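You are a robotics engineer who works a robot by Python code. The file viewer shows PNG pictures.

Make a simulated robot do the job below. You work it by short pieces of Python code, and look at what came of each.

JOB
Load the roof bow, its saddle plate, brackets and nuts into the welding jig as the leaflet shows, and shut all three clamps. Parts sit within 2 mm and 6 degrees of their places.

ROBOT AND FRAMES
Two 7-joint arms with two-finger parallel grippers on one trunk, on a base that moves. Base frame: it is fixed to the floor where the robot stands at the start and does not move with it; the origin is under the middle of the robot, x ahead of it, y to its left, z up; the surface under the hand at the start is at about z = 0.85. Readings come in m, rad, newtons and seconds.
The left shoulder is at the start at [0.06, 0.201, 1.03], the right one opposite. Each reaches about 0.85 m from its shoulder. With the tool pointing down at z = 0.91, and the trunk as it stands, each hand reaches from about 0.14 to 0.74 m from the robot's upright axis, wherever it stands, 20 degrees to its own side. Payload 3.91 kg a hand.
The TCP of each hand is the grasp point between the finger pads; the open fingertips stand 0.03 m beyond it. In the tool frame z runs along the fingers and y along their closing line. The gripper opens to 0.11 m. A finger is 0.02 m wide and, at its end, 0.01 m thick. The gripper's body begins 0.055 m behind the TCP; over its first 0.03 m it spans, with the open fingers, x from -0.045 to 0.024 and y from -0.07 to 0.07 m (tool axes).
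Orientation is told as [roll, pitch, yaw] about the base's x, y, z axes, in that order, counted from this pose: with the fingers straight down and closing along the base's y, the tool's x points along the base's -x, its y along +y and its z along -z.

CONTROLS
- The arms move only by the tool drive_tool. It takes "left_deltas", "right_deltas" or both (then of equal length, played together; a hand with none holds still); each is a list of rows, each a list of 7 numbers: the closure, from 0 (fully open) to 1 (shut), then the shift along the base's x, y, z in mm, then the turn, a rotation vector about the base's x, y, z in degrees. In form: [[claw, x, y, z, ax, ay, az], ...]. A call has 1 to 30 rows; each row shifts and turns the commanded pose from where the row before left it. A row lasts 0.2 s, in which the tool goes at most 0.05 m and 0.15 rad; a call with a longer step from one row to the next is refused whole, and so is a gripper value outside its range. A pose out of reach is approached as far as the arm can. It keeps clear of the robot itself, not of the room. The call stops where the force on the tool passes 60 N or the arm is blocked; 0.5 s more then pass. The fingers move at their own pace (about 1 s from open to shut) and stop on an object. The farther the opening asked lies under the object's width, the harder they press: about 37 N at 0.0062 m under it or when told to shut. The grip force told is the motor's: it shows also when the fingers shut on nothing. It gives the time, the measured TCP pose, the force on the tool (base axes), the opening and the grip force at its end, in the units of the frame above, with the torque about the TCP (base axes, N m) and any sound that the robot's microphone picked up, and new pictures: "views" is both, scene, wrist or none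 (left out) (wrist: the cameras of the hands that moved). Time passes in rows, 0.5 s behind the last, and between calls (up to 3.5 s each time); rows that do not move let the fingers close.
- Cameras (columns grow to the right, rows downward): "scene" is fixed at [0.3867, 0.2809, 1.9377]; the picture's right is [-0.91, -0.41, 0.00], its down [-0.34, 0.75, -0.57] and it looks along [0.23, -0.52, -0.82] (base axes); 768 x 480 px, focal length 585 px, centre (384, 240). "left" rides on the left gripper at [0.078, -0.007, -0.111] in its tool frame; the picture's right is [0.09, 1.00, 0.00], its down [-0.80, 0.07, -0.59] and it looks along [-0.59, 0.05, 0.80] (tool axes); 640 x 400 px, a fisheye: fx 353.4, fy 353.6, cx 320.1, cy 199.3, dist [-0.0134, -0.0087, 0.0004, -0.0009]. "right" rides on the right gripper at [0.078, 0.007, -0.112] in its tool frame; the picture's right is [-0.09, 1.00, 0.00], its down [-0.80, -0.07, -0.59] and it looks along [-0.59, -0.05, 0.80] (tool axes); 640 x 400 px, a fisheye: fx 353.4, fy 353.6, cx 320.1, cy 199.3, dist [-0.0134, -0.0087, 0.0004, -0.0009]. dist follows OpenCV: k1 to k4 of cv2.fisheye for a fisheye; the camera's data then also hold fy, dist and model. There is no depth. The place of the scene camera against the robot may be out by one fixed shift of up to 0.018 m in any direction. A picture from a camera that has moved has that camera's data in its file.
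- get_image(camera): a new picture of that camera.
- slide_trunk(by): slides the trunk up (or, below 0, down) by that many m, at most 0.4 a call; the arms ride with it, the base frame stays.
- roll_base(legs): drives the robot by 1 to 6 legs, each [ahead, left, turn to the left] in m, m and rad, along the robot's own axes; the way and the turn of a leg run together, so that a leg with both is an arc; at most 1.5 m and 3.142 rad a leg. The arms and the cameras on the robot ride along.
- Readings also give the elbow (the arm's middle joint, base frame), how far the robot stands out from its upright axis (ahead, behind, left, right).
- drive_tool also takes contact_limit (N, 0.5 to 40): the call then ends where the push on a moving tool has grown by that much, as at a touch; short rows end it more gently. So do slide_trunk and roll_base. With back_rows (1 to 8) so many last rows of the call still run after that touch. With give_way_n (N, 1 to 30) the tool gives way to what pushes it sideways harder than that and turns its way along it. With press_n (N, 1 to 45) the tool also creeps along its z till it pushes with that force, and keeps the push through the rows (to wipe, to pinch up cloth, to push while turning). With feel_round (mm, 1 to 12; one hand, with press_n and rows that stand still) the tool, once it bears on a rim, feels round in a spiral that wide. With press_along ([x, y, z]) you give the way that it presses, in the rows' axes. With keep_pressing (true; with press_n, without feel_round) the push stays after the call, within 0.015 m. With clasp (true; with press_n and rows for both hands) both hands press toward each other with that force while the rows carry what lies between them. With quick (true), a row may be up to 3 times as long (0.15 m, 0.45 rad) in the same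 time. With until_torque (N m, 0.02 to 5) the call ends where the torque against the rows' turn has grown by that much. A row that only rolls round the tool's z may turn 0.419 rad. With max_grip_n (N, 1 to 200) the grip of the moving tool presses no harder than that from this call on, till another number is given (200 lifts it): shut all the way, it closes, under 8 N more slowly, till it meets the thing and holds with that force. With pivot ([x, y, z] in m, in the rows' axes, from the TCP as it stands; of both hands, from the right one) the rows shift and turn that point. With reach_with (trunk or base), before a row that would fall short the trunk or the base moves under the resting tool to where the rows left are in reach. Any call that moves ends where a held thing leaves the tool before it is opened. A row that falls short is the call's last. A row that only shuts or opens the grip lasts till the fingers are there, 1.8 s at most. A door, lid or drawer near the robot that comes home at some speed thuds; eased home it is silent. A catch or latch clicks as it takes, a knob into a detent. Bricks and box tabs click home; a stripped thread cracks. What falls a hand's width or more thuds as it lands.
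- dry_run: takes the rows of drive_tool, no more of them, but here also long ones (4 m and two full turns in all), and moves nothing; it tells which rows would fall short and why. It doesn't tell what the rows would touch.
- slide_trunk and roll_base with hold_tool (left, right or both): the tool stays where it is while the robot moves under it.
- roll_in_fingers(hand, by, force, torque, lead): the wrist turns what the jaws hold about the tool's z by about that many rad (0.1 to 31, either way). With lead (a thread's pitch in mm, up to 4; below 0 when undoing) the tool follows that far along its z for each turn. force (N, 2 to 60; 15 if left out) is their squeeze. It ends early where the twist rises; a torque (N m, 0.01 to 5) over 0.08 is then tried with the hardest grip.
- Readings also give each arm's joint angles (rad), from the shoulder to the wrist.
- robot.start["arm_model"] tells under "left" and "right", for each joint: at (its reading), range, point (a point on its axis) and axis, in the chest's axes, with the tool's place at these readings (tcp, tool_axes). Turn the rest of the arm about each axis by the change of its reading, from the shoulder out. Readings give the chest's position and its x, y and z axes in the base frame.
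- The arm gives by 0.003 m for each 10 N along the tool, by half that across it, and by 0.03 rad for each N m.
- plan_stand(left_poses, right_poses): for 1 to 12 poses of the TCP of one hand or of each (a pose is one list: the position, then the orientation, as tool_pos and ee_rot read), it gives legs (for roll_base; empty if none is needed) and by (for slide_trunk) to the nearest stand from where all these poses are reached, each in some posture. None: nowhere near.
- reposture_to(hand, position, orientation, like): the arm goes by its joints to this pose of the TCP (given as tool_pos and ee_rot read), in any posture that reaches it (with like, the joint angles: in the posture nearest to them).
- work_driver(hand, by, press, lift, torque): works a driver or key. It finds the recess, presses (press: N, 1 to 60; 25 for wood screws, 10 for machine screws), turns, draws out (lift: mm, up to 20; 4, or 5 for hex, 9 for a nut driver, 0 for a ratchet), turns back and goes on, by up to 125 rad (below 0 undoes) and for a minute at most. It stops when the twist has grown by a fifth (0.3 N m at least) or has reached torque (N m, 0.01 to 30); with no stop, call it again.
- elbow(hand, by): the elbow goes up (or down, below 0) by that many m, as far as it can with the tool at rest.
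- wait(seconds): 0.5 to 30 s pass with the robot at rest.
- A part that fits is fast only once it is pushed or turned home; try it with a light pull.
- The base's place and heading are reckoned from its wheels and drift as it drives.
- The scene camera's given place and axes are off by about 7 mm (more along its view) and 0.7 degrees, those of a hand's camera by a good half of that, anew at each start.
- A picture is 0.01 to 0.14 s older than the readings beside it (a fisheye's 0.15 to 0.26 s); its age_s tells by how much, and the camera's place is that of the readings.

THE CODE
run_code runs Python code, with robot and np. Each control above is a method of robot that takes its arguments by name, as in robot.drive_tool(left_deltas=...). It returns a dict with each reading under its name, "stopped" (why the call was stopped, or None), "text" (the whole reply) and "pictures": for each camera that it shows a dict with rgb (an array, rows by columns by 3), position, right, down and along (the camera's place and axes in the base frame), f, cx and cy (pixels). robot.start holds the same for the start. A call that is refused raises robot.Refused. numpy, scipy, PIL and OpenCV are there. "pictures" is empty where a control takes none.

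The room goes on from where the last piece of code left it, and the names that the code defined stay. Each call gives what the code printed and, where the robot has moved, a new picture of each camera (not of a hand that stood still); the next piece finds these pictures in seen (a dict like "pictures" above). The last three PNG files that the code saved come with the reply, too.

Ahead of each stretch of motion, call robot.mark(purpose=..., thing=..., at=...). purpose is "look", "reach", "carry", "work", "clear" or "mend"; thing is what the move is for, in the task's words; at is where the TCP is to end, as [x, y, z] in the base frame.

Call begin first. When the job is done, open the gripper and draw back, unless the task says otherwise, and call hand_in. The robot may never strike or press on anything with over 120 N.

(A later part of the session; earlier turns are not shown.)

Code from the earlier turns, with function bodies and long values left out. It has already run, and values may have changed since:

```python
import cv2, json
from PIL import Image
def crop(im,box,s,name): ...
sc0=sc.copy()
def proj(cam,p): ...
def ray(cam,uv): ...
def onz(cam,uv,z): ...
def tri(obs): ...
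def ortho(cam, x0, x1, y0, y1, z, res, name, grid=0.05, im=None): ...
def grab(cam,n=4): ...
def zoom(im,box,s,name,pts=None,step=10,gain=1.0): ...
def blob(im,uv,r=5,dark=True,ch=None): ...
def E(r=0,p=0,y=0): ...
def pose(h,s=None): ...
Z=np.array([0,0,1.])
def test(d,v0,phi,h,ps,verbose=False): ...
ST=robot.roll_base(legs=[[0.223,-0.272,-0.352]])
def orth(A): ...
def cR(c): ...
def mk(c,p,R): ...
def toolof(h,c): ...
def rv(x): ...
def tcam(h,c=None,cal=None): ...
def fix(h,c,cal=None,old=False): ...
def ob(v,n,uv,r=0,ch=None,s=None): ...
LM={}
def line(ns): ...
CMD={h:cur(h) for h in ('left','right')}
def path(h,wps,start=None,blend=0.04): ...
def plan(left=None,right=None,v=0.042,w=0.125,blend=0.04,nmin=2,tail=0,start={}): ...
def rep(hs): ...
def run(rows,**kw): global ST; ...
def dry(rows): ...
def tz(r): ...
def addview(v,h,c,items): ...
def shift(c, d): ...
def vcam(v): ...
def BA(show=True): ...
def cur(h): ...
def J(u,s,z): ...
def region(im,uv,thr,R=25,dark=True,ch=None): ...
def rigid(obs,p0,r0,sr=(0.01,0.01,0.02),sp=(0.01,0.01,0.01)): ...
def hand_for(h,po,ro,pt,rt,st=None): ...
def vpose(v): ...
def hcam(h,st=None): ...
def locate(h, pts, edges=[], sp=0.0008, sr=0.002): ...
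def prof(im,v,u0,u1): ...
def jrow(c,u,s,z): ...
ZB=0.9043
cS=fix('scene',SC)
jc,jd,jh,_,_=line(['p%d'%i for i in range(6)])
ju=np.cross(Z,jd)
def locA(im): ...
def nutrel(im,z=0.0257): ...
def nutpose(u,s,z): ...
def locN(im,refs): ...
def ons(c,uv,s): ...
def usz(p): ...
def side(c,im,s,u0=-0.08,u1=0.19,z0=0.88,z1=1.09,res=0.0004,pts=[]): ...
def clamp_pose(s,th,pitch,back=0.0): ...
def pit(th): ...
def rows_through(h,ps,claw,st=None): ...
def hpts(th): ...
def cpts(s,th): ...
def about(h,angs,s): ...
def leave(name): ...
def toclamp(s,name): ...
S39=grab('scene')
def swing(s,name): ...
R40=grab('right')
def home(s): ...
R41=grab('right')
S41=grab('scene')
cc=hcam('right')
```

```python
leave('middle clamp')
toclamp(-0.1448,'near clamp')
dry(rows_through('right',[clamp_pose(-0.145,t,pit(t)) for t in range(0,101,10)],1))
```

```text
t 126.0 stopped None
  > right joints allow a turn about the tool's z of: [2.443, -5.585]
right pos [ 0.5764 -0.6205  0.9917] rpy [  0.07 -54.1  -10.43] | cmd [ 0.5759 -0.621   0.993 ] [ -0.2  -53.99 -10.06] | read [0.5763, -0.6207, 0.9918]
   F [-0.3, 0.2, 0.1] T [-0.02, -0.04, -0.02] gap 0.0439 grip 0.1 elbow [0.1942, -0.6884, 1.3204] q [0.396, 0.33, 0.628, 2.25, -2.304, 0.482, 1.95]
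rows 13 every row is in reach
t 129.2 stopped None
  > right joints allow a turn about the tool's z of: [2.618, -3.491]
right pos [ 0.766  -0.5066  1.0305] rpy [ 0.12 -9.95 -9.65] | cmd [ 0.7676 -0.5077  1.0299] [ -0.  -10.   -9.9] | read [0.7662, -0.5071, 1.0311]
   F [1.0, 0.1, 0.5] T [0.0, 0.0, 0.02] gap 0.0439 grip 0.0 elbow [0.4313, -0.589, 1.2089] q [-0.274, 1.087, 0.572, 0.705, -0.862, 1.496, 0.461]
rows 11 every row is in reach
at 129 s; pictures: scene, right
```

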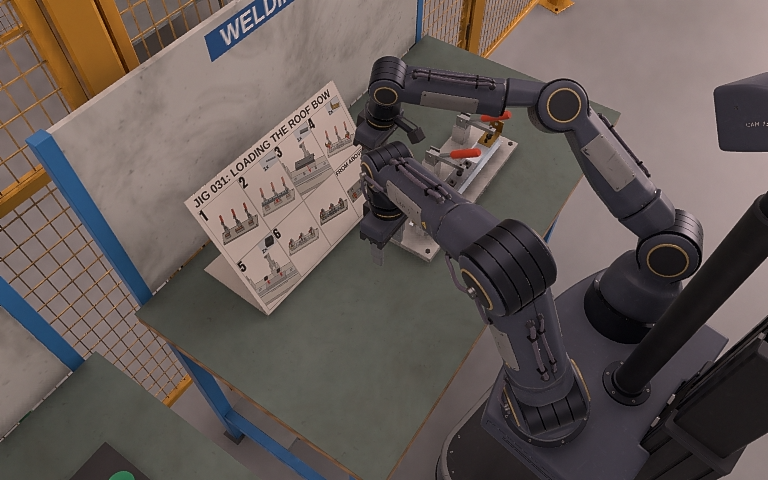

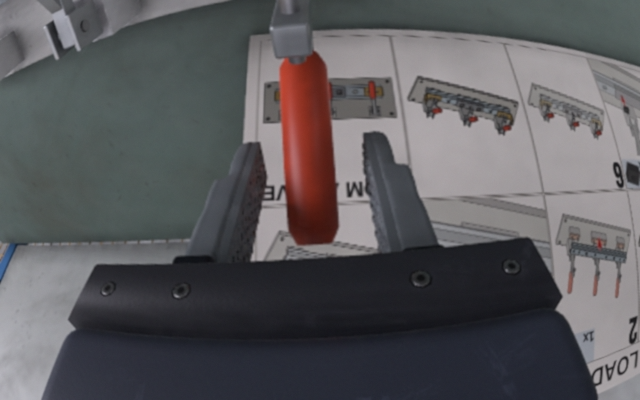

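```python
R42=grab('right')
zoom(R42['rgb'][::-1,::-1],(110,255,245,335),9,'b.png',step=500,gain=1.3)
swing(-0.145,'near clamp')
R43=grab('right');cc=hcam('right')
for th in (64,66,68,70): print(th,np.round(proj(cc,cpts(-0.145,th)),1).tolist())
zoom(R43['rgb'],(230,0,400,260),4,'a.png',proj(cc,cpts(-0.145,66)),gain=1.3)
```

```text
t 131.5 stopped None
  > left_mean force: [-0.02, 0.09, -0.06]
  > right_mean force: [0.4, -0.52, 0.01]
  > right joints allow a turn about the tool's z of: [2.618, -3.491]
right pos [ 0.7666 -0.5071  1.0301] rpy [ 0.1  -9.9  -9.87] | cmd [ 0.7676 -0.5077  1.0299] [ -0.  -10.   -9.9] | read [0.7676, -0.5076, 1.03]
   F [3.4, -2.1, 1.2] T [0.04, -0.11, -0.1] gap 0.0198 grip 18.0 elbow [0.4304, -0.5913, 1.2086] q [-0.274, 1.084, 0.572, 0.707, -0.86, 1.496, 0.464]
t 134.4 stopped None
  > right joints allow a turn about the tool's z of: [2.269, -4.014]
right pos [ 0.6404 -0.4848  1.0369] rpy [ -0.12 -21.64  -9.72] | cmd [ 0.6414 -0.4859  1.036 ] [ -0.09 -21.63  -9.94] | read [0.6403, -0.4848, 1.0367]
   F [3.3, -0.9, -2.0] T [0.21, -0.15, 0.09] gap 0.0199 grip 18.1 elbow [0.3127, -0.644, 1.2995] q [-0.141, 0.621, 0.62, 1.587, -0.927, 1.082, 0.878]
64 [[312.1, 228.6], [315.2, 146.8], [305.5, 43.5], [306.3, 75.5]]
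66 [[310.8, 218.1], [314.9, 143.2], [305.3, 39.8], [306.0, 69.7]]
68 [[309.5, 206.9], [314.5, 139.6], [305.2, 36.2], [305.6, 64.1]]
70 [[308.2, 195.1], [314.2, 135.9], [305.1, 32.9], [305.3, 58.8]]
at 134 s; pictures: scene, right, b.png, a.png
```

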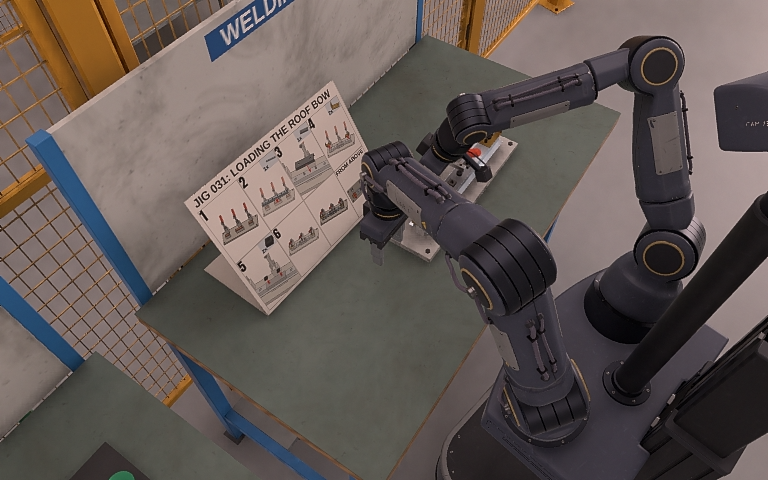

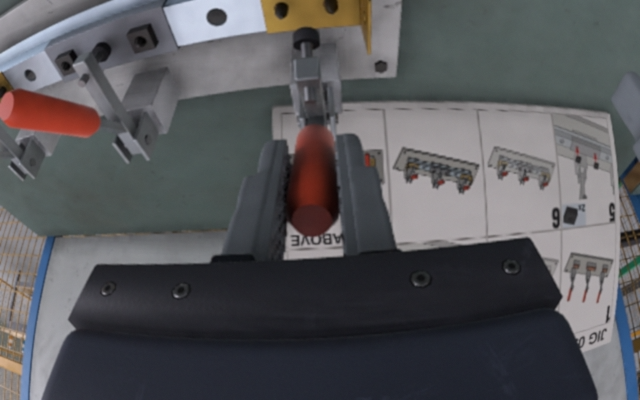

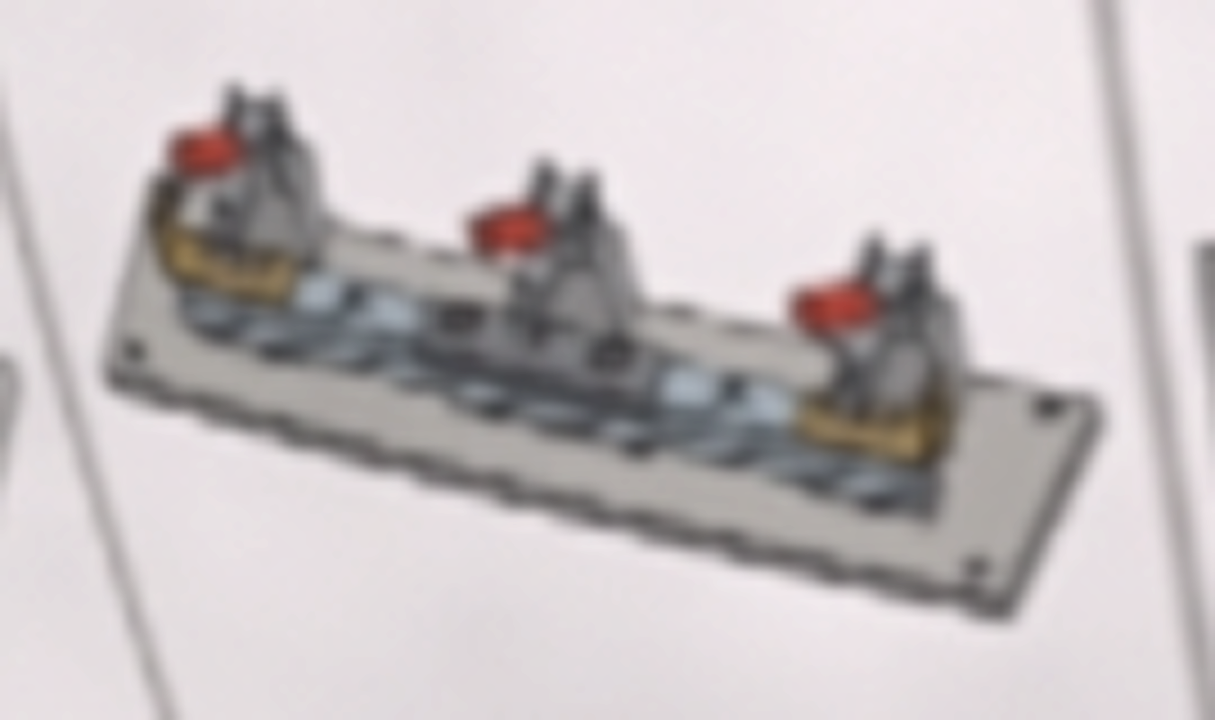

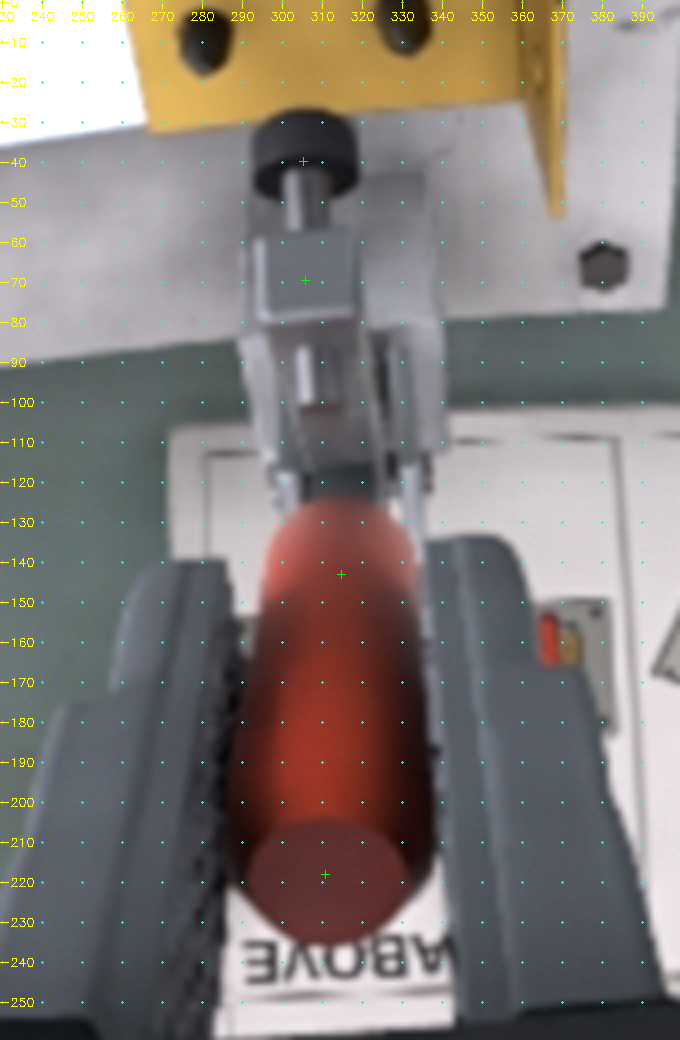

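```python
home(-0.145)
R44=grab('right');L44=grab('left');cR44=hcam('right')
Image.fromarray(side(hcam('left'),L44,-0.145,res=0.0003,pts=hpts(95))).save('b.png')
```

```text
rows 11 every row is in reach
t 137.6 stopped None
  > right joints allow a turn about the tool's z of: [1.92, -6.283]
  > heard: click
right pos [ 0.6015 -0.4781  0.9944] rpy [  0.03 -54.47 -10.12] | cmd [ 0.5965 -0.478   0.9857] [ -0.06 -54.13  -9.96] | read [0.6011, -0.4775, 0.9942]
   F [12.6, -1.8, 16.8] T [0.21, -0.09, 0.31] gap 0.0198 grip 37.0 elbow [0.2816, -0.6277, 1.3241] q [-0.25, 0.513, 0.445, 2.189, -2.028, 0.805, 2.04]
at 138 s; pictures: scene, right, b.png
```

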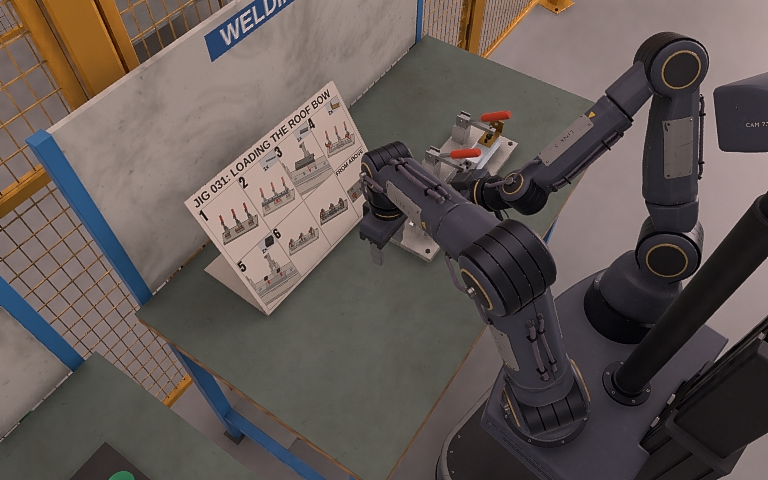

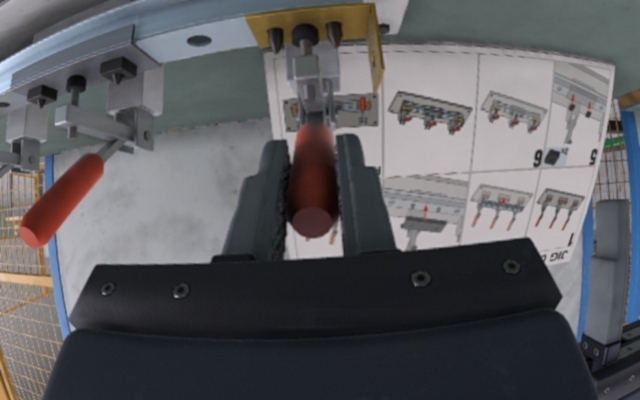

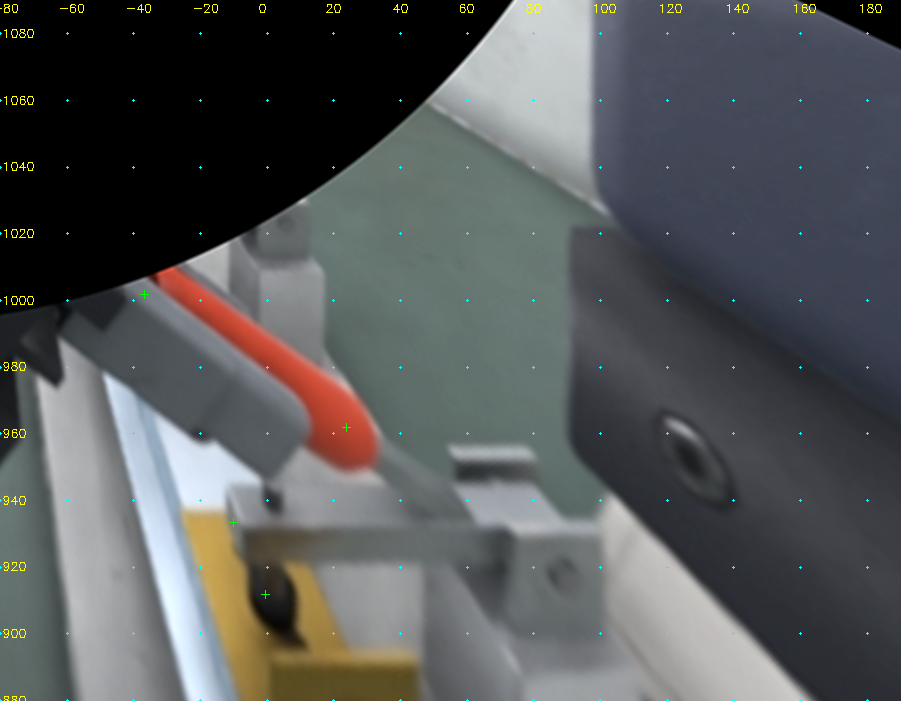

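```python
leave('near clamp')
p,r=cur('right');pl,rl=cur('left')
rows=plan(right=[(p-0.045*tz(r)+0.03*Z,E(0,-46,jh+90),0.55),(J(-0.13,0.0,1.11),E(0,-5,jh+90),0)],left=[([0.58,-0.17,1.11],rl,0)],blend=0.03,v=0.036)
dry(rows)
robot.mark(purpose='clear',thing='welding jig',at=[float(x) for x in J(-0.13,0,1.11)])
run(rows)
R45=grab('right');S45=grab('scene');c0=hcam('right')
cc,_=locate('right',[(J(0,s,ZB),blob(R45['rgb'],proj(c0,J(0,s,ZB)),9),0.4) for s in (0.088,-0.088)])
def top(c,im,z,s0,s1,u0,u1,res,rects=[]):
    SS,U=np.meshgrid(np.arange(s0,s1,res),np.arange(u1,u0,-res))
    uv=proj(c,jc*[1,1,0]+U[...,None]*ju+SS[...,None]*jd+z*Z).astype(np.float32)
    o=cv2.remap(np.clip(im['rgb']*1.4,0,255).astype(np.uint8),uv[...,0],uv[...,1],cv2.INTER_CUBIC)
    for a,b,w in rects: cv2.rectangle(o,(int(round((a-s0)/res)),int(round((u1-w)/res))),(int(round((b-s0)/res)),int(round((u1+w)/res))),(0,255,0),1)
    return o
rc=[(-0.18,-0.118,0.018),(0.118,0.18,0.018),(-0.055,0.055,0.0184)]
Image.fromarray(np.vstack([top(c,i,0.9068,-0.21,0.21,-0.05,0.05,0.0003,rc) for c,i in ((cc,R45),(cS,S45))])).save('a.png')
rc=[(-0.043,-0.027,0.008),(0.027,0.043,0.008)]
Image.fromarray(top(cc,R45,0.9135,-0.06,0.06,-0.025,0.025,0.0001,rc)).save('b.png')
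zoom(S45['rgb'],(365,90,530,270),6,'c.png',step=1000,gain=1.3)
print('leaflet change',np.abs(S45['rgb'][100:200,260:350].astype(float)-sc0[100:200,260:350]).mean())
```

```text
t 139.1 stopped None
  > right joints allow a turn about the tool's z of: [1.047, -6.283]
right pos [ 0.601  -0.4775  0.9944] rpy [ -0.37 -54.16  -9.7 ] | cmd [ 0.6008 -0.4781  0.9931] [ -0.06 -54.13  -9.96] | read [0.6009, -0.4777, 0.9941]
   F [-0.2, -0.5, 0.2] T [0.02, 0.01, -0.03] gap 0.0437 grip 0.1 elbow [0.285, -0.6269, 1.3202] q [-0.253, 0.513, 0.443, 2.182, -2.012, 0.801, 2.023]
rows 10 every row is in reach
t 141.7 stopped None
  > left joints allow a turn about the tool's z of: [3.316, -2.618]
  > right joints allow a turn about the tool's z of: [2.618, -3.316]
left pos [ 0.5795 -0.168   1.1104] rpy [ 0.22 -0.13 -9.81] | cmd [ 0.5792 -0.1696  1.1115] [ 0.19  0.   -9.87] | read [0.5803, -0.1683, 1.1105]
   F [-0.3, 0.5, -0.1] T [0.01, 0.01, -0.01] gap 0.108 grip 0.1 elbow [0.3158, -0.0062, 1.346] q [-0.504, -0.08, -0.346, 1.799, -0.379, 1.482, 0.384]
right pos [ 0.4751 -0.6048  1.1103] rpy [ 0.11 -4.91 -9.67] | cmd [ 0.4761 -0.6038  1.11  ] [-0.  -5.  -9.9] | read [0.4752, -0.605, 1.1104]
   F [0.1, -0.4, -0.8] T [-0.02, -0.03, 0.01] gap 0.11 grip 0.0 elbow [0.1484, -0.6359, 1.3457] q [0.089, 0.112, 0.482, 1.719, -0.398, 1.388, 0.281]
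locate d [-0.2  0.1 -0.2  0.1  0.4  0. ] res/s [ 0.1 -0.1 -0.1 -0.1]
leaflet change 1.8198518518518518
at 142 s; pictures: scene, right, left, a.png, b.png, c.png
```

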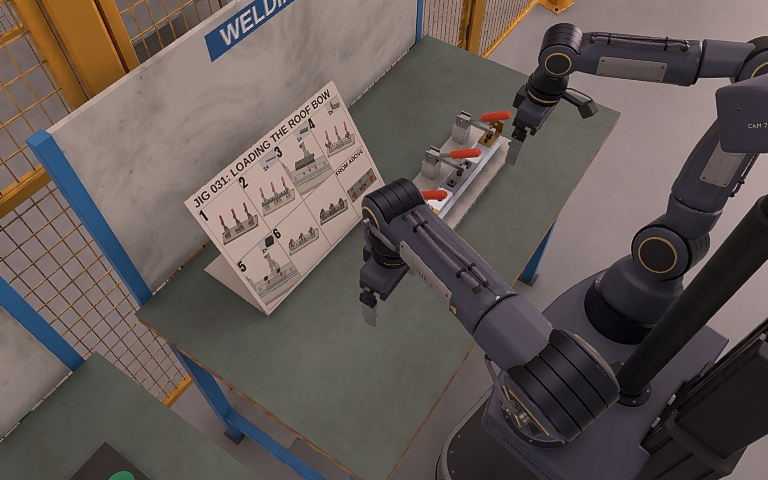

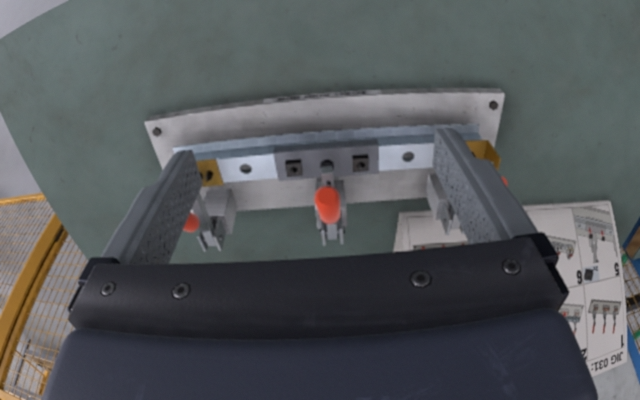

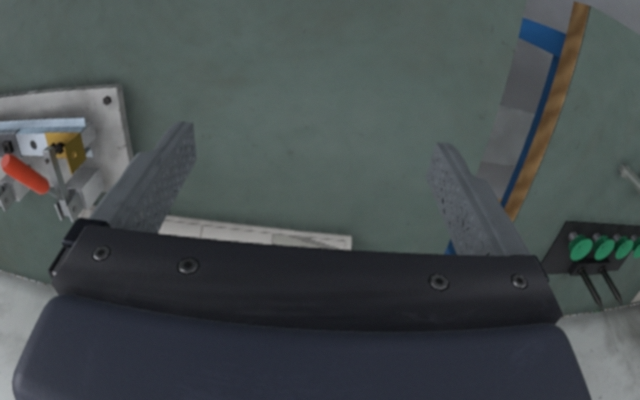

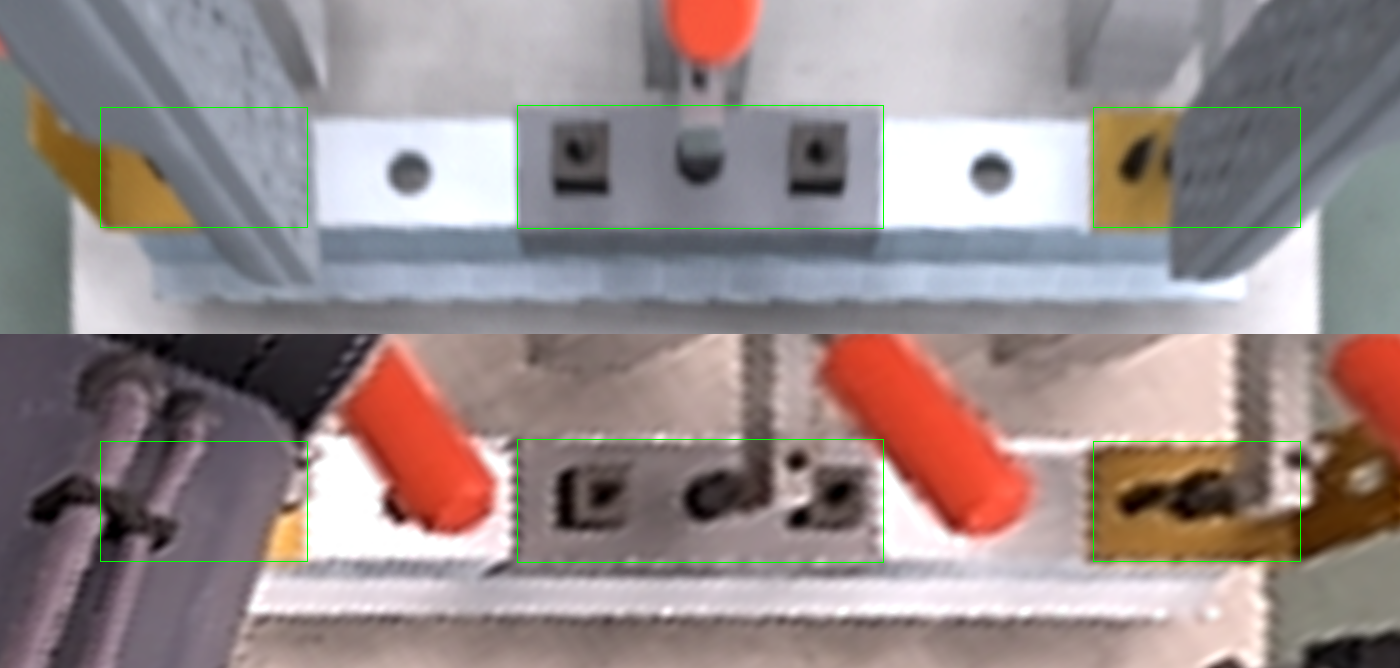

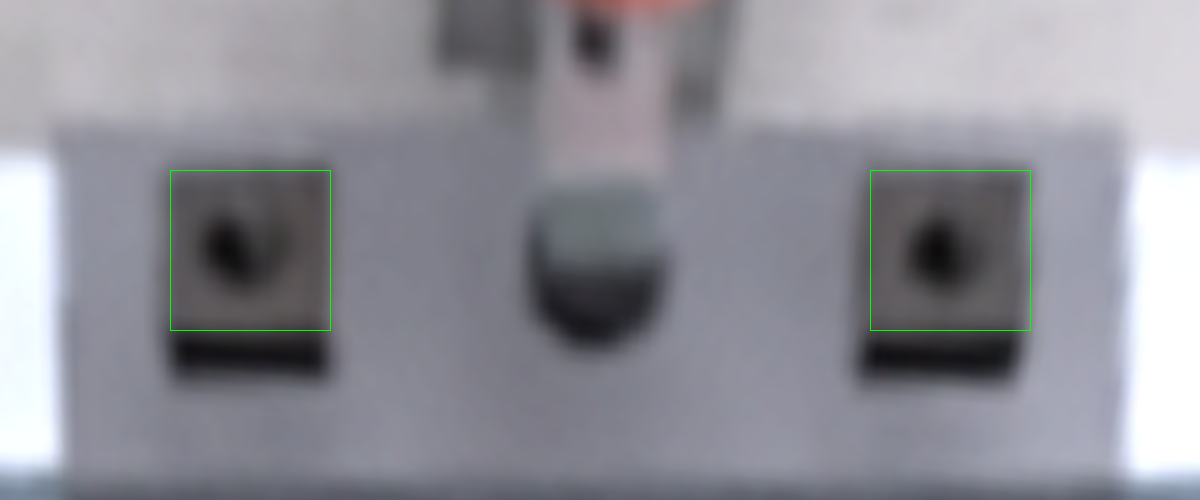

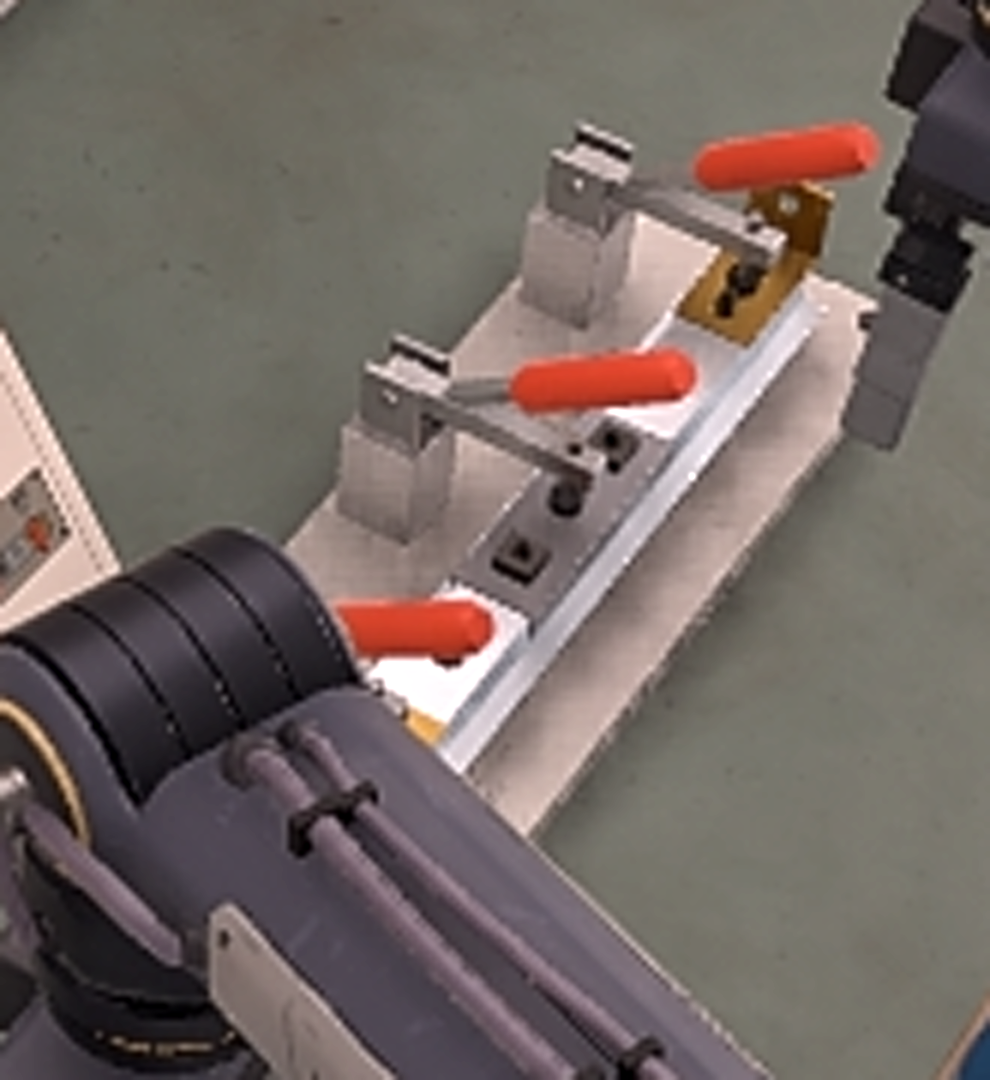

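```python
L45=grab('left');c0=hcam('left')
cl_,_=locate('left',[(LM['boltFL'],blob(L45['rgb'],proj(c0,LM['boltFL']),8),0.4),(J(0,-0.088,ZB),blob(L45['rgb'],proj(c0,J(0,-0.088,ZB)),7),0.4)])
Image.fromarray(np.hstack([side(cl_,L45,-0.145,pts=hpts(95)),side(cS,S45,0,pts=hpts(95))])).save('a.png')
Image.fromarray(top(cl_,L45,0.9068,-0.22,-0.06,-0.04,0.04,0.0002,[(-0.18,-0.118,0.018)])).save('b.png')
```

```text
locate d [-1.1 -0.8  0.1 -1.1  1.6 -2. ] res/s [-1.2 -0.3  0.4 -0.5]
at 142 s; pictures: a.png, b.png
```

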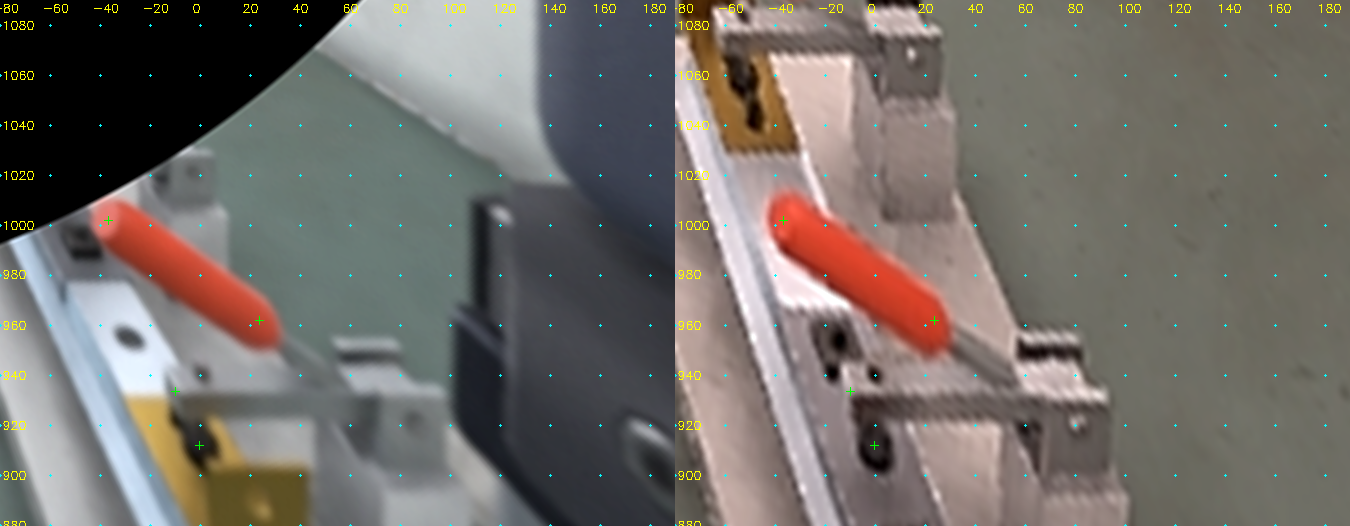

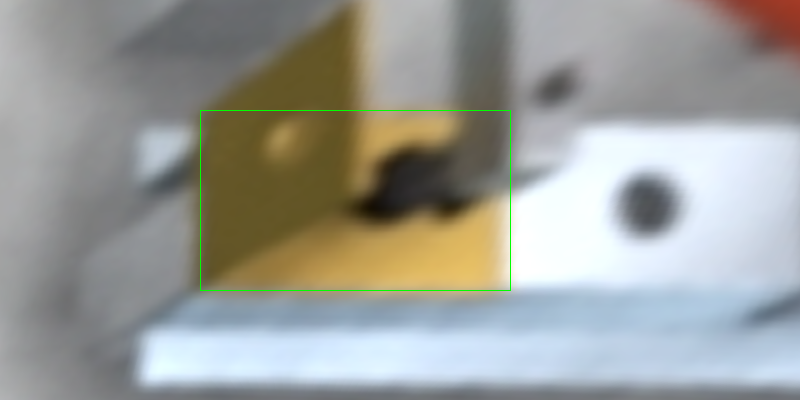

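Request:
hand_in()

```text
Handed in.
```

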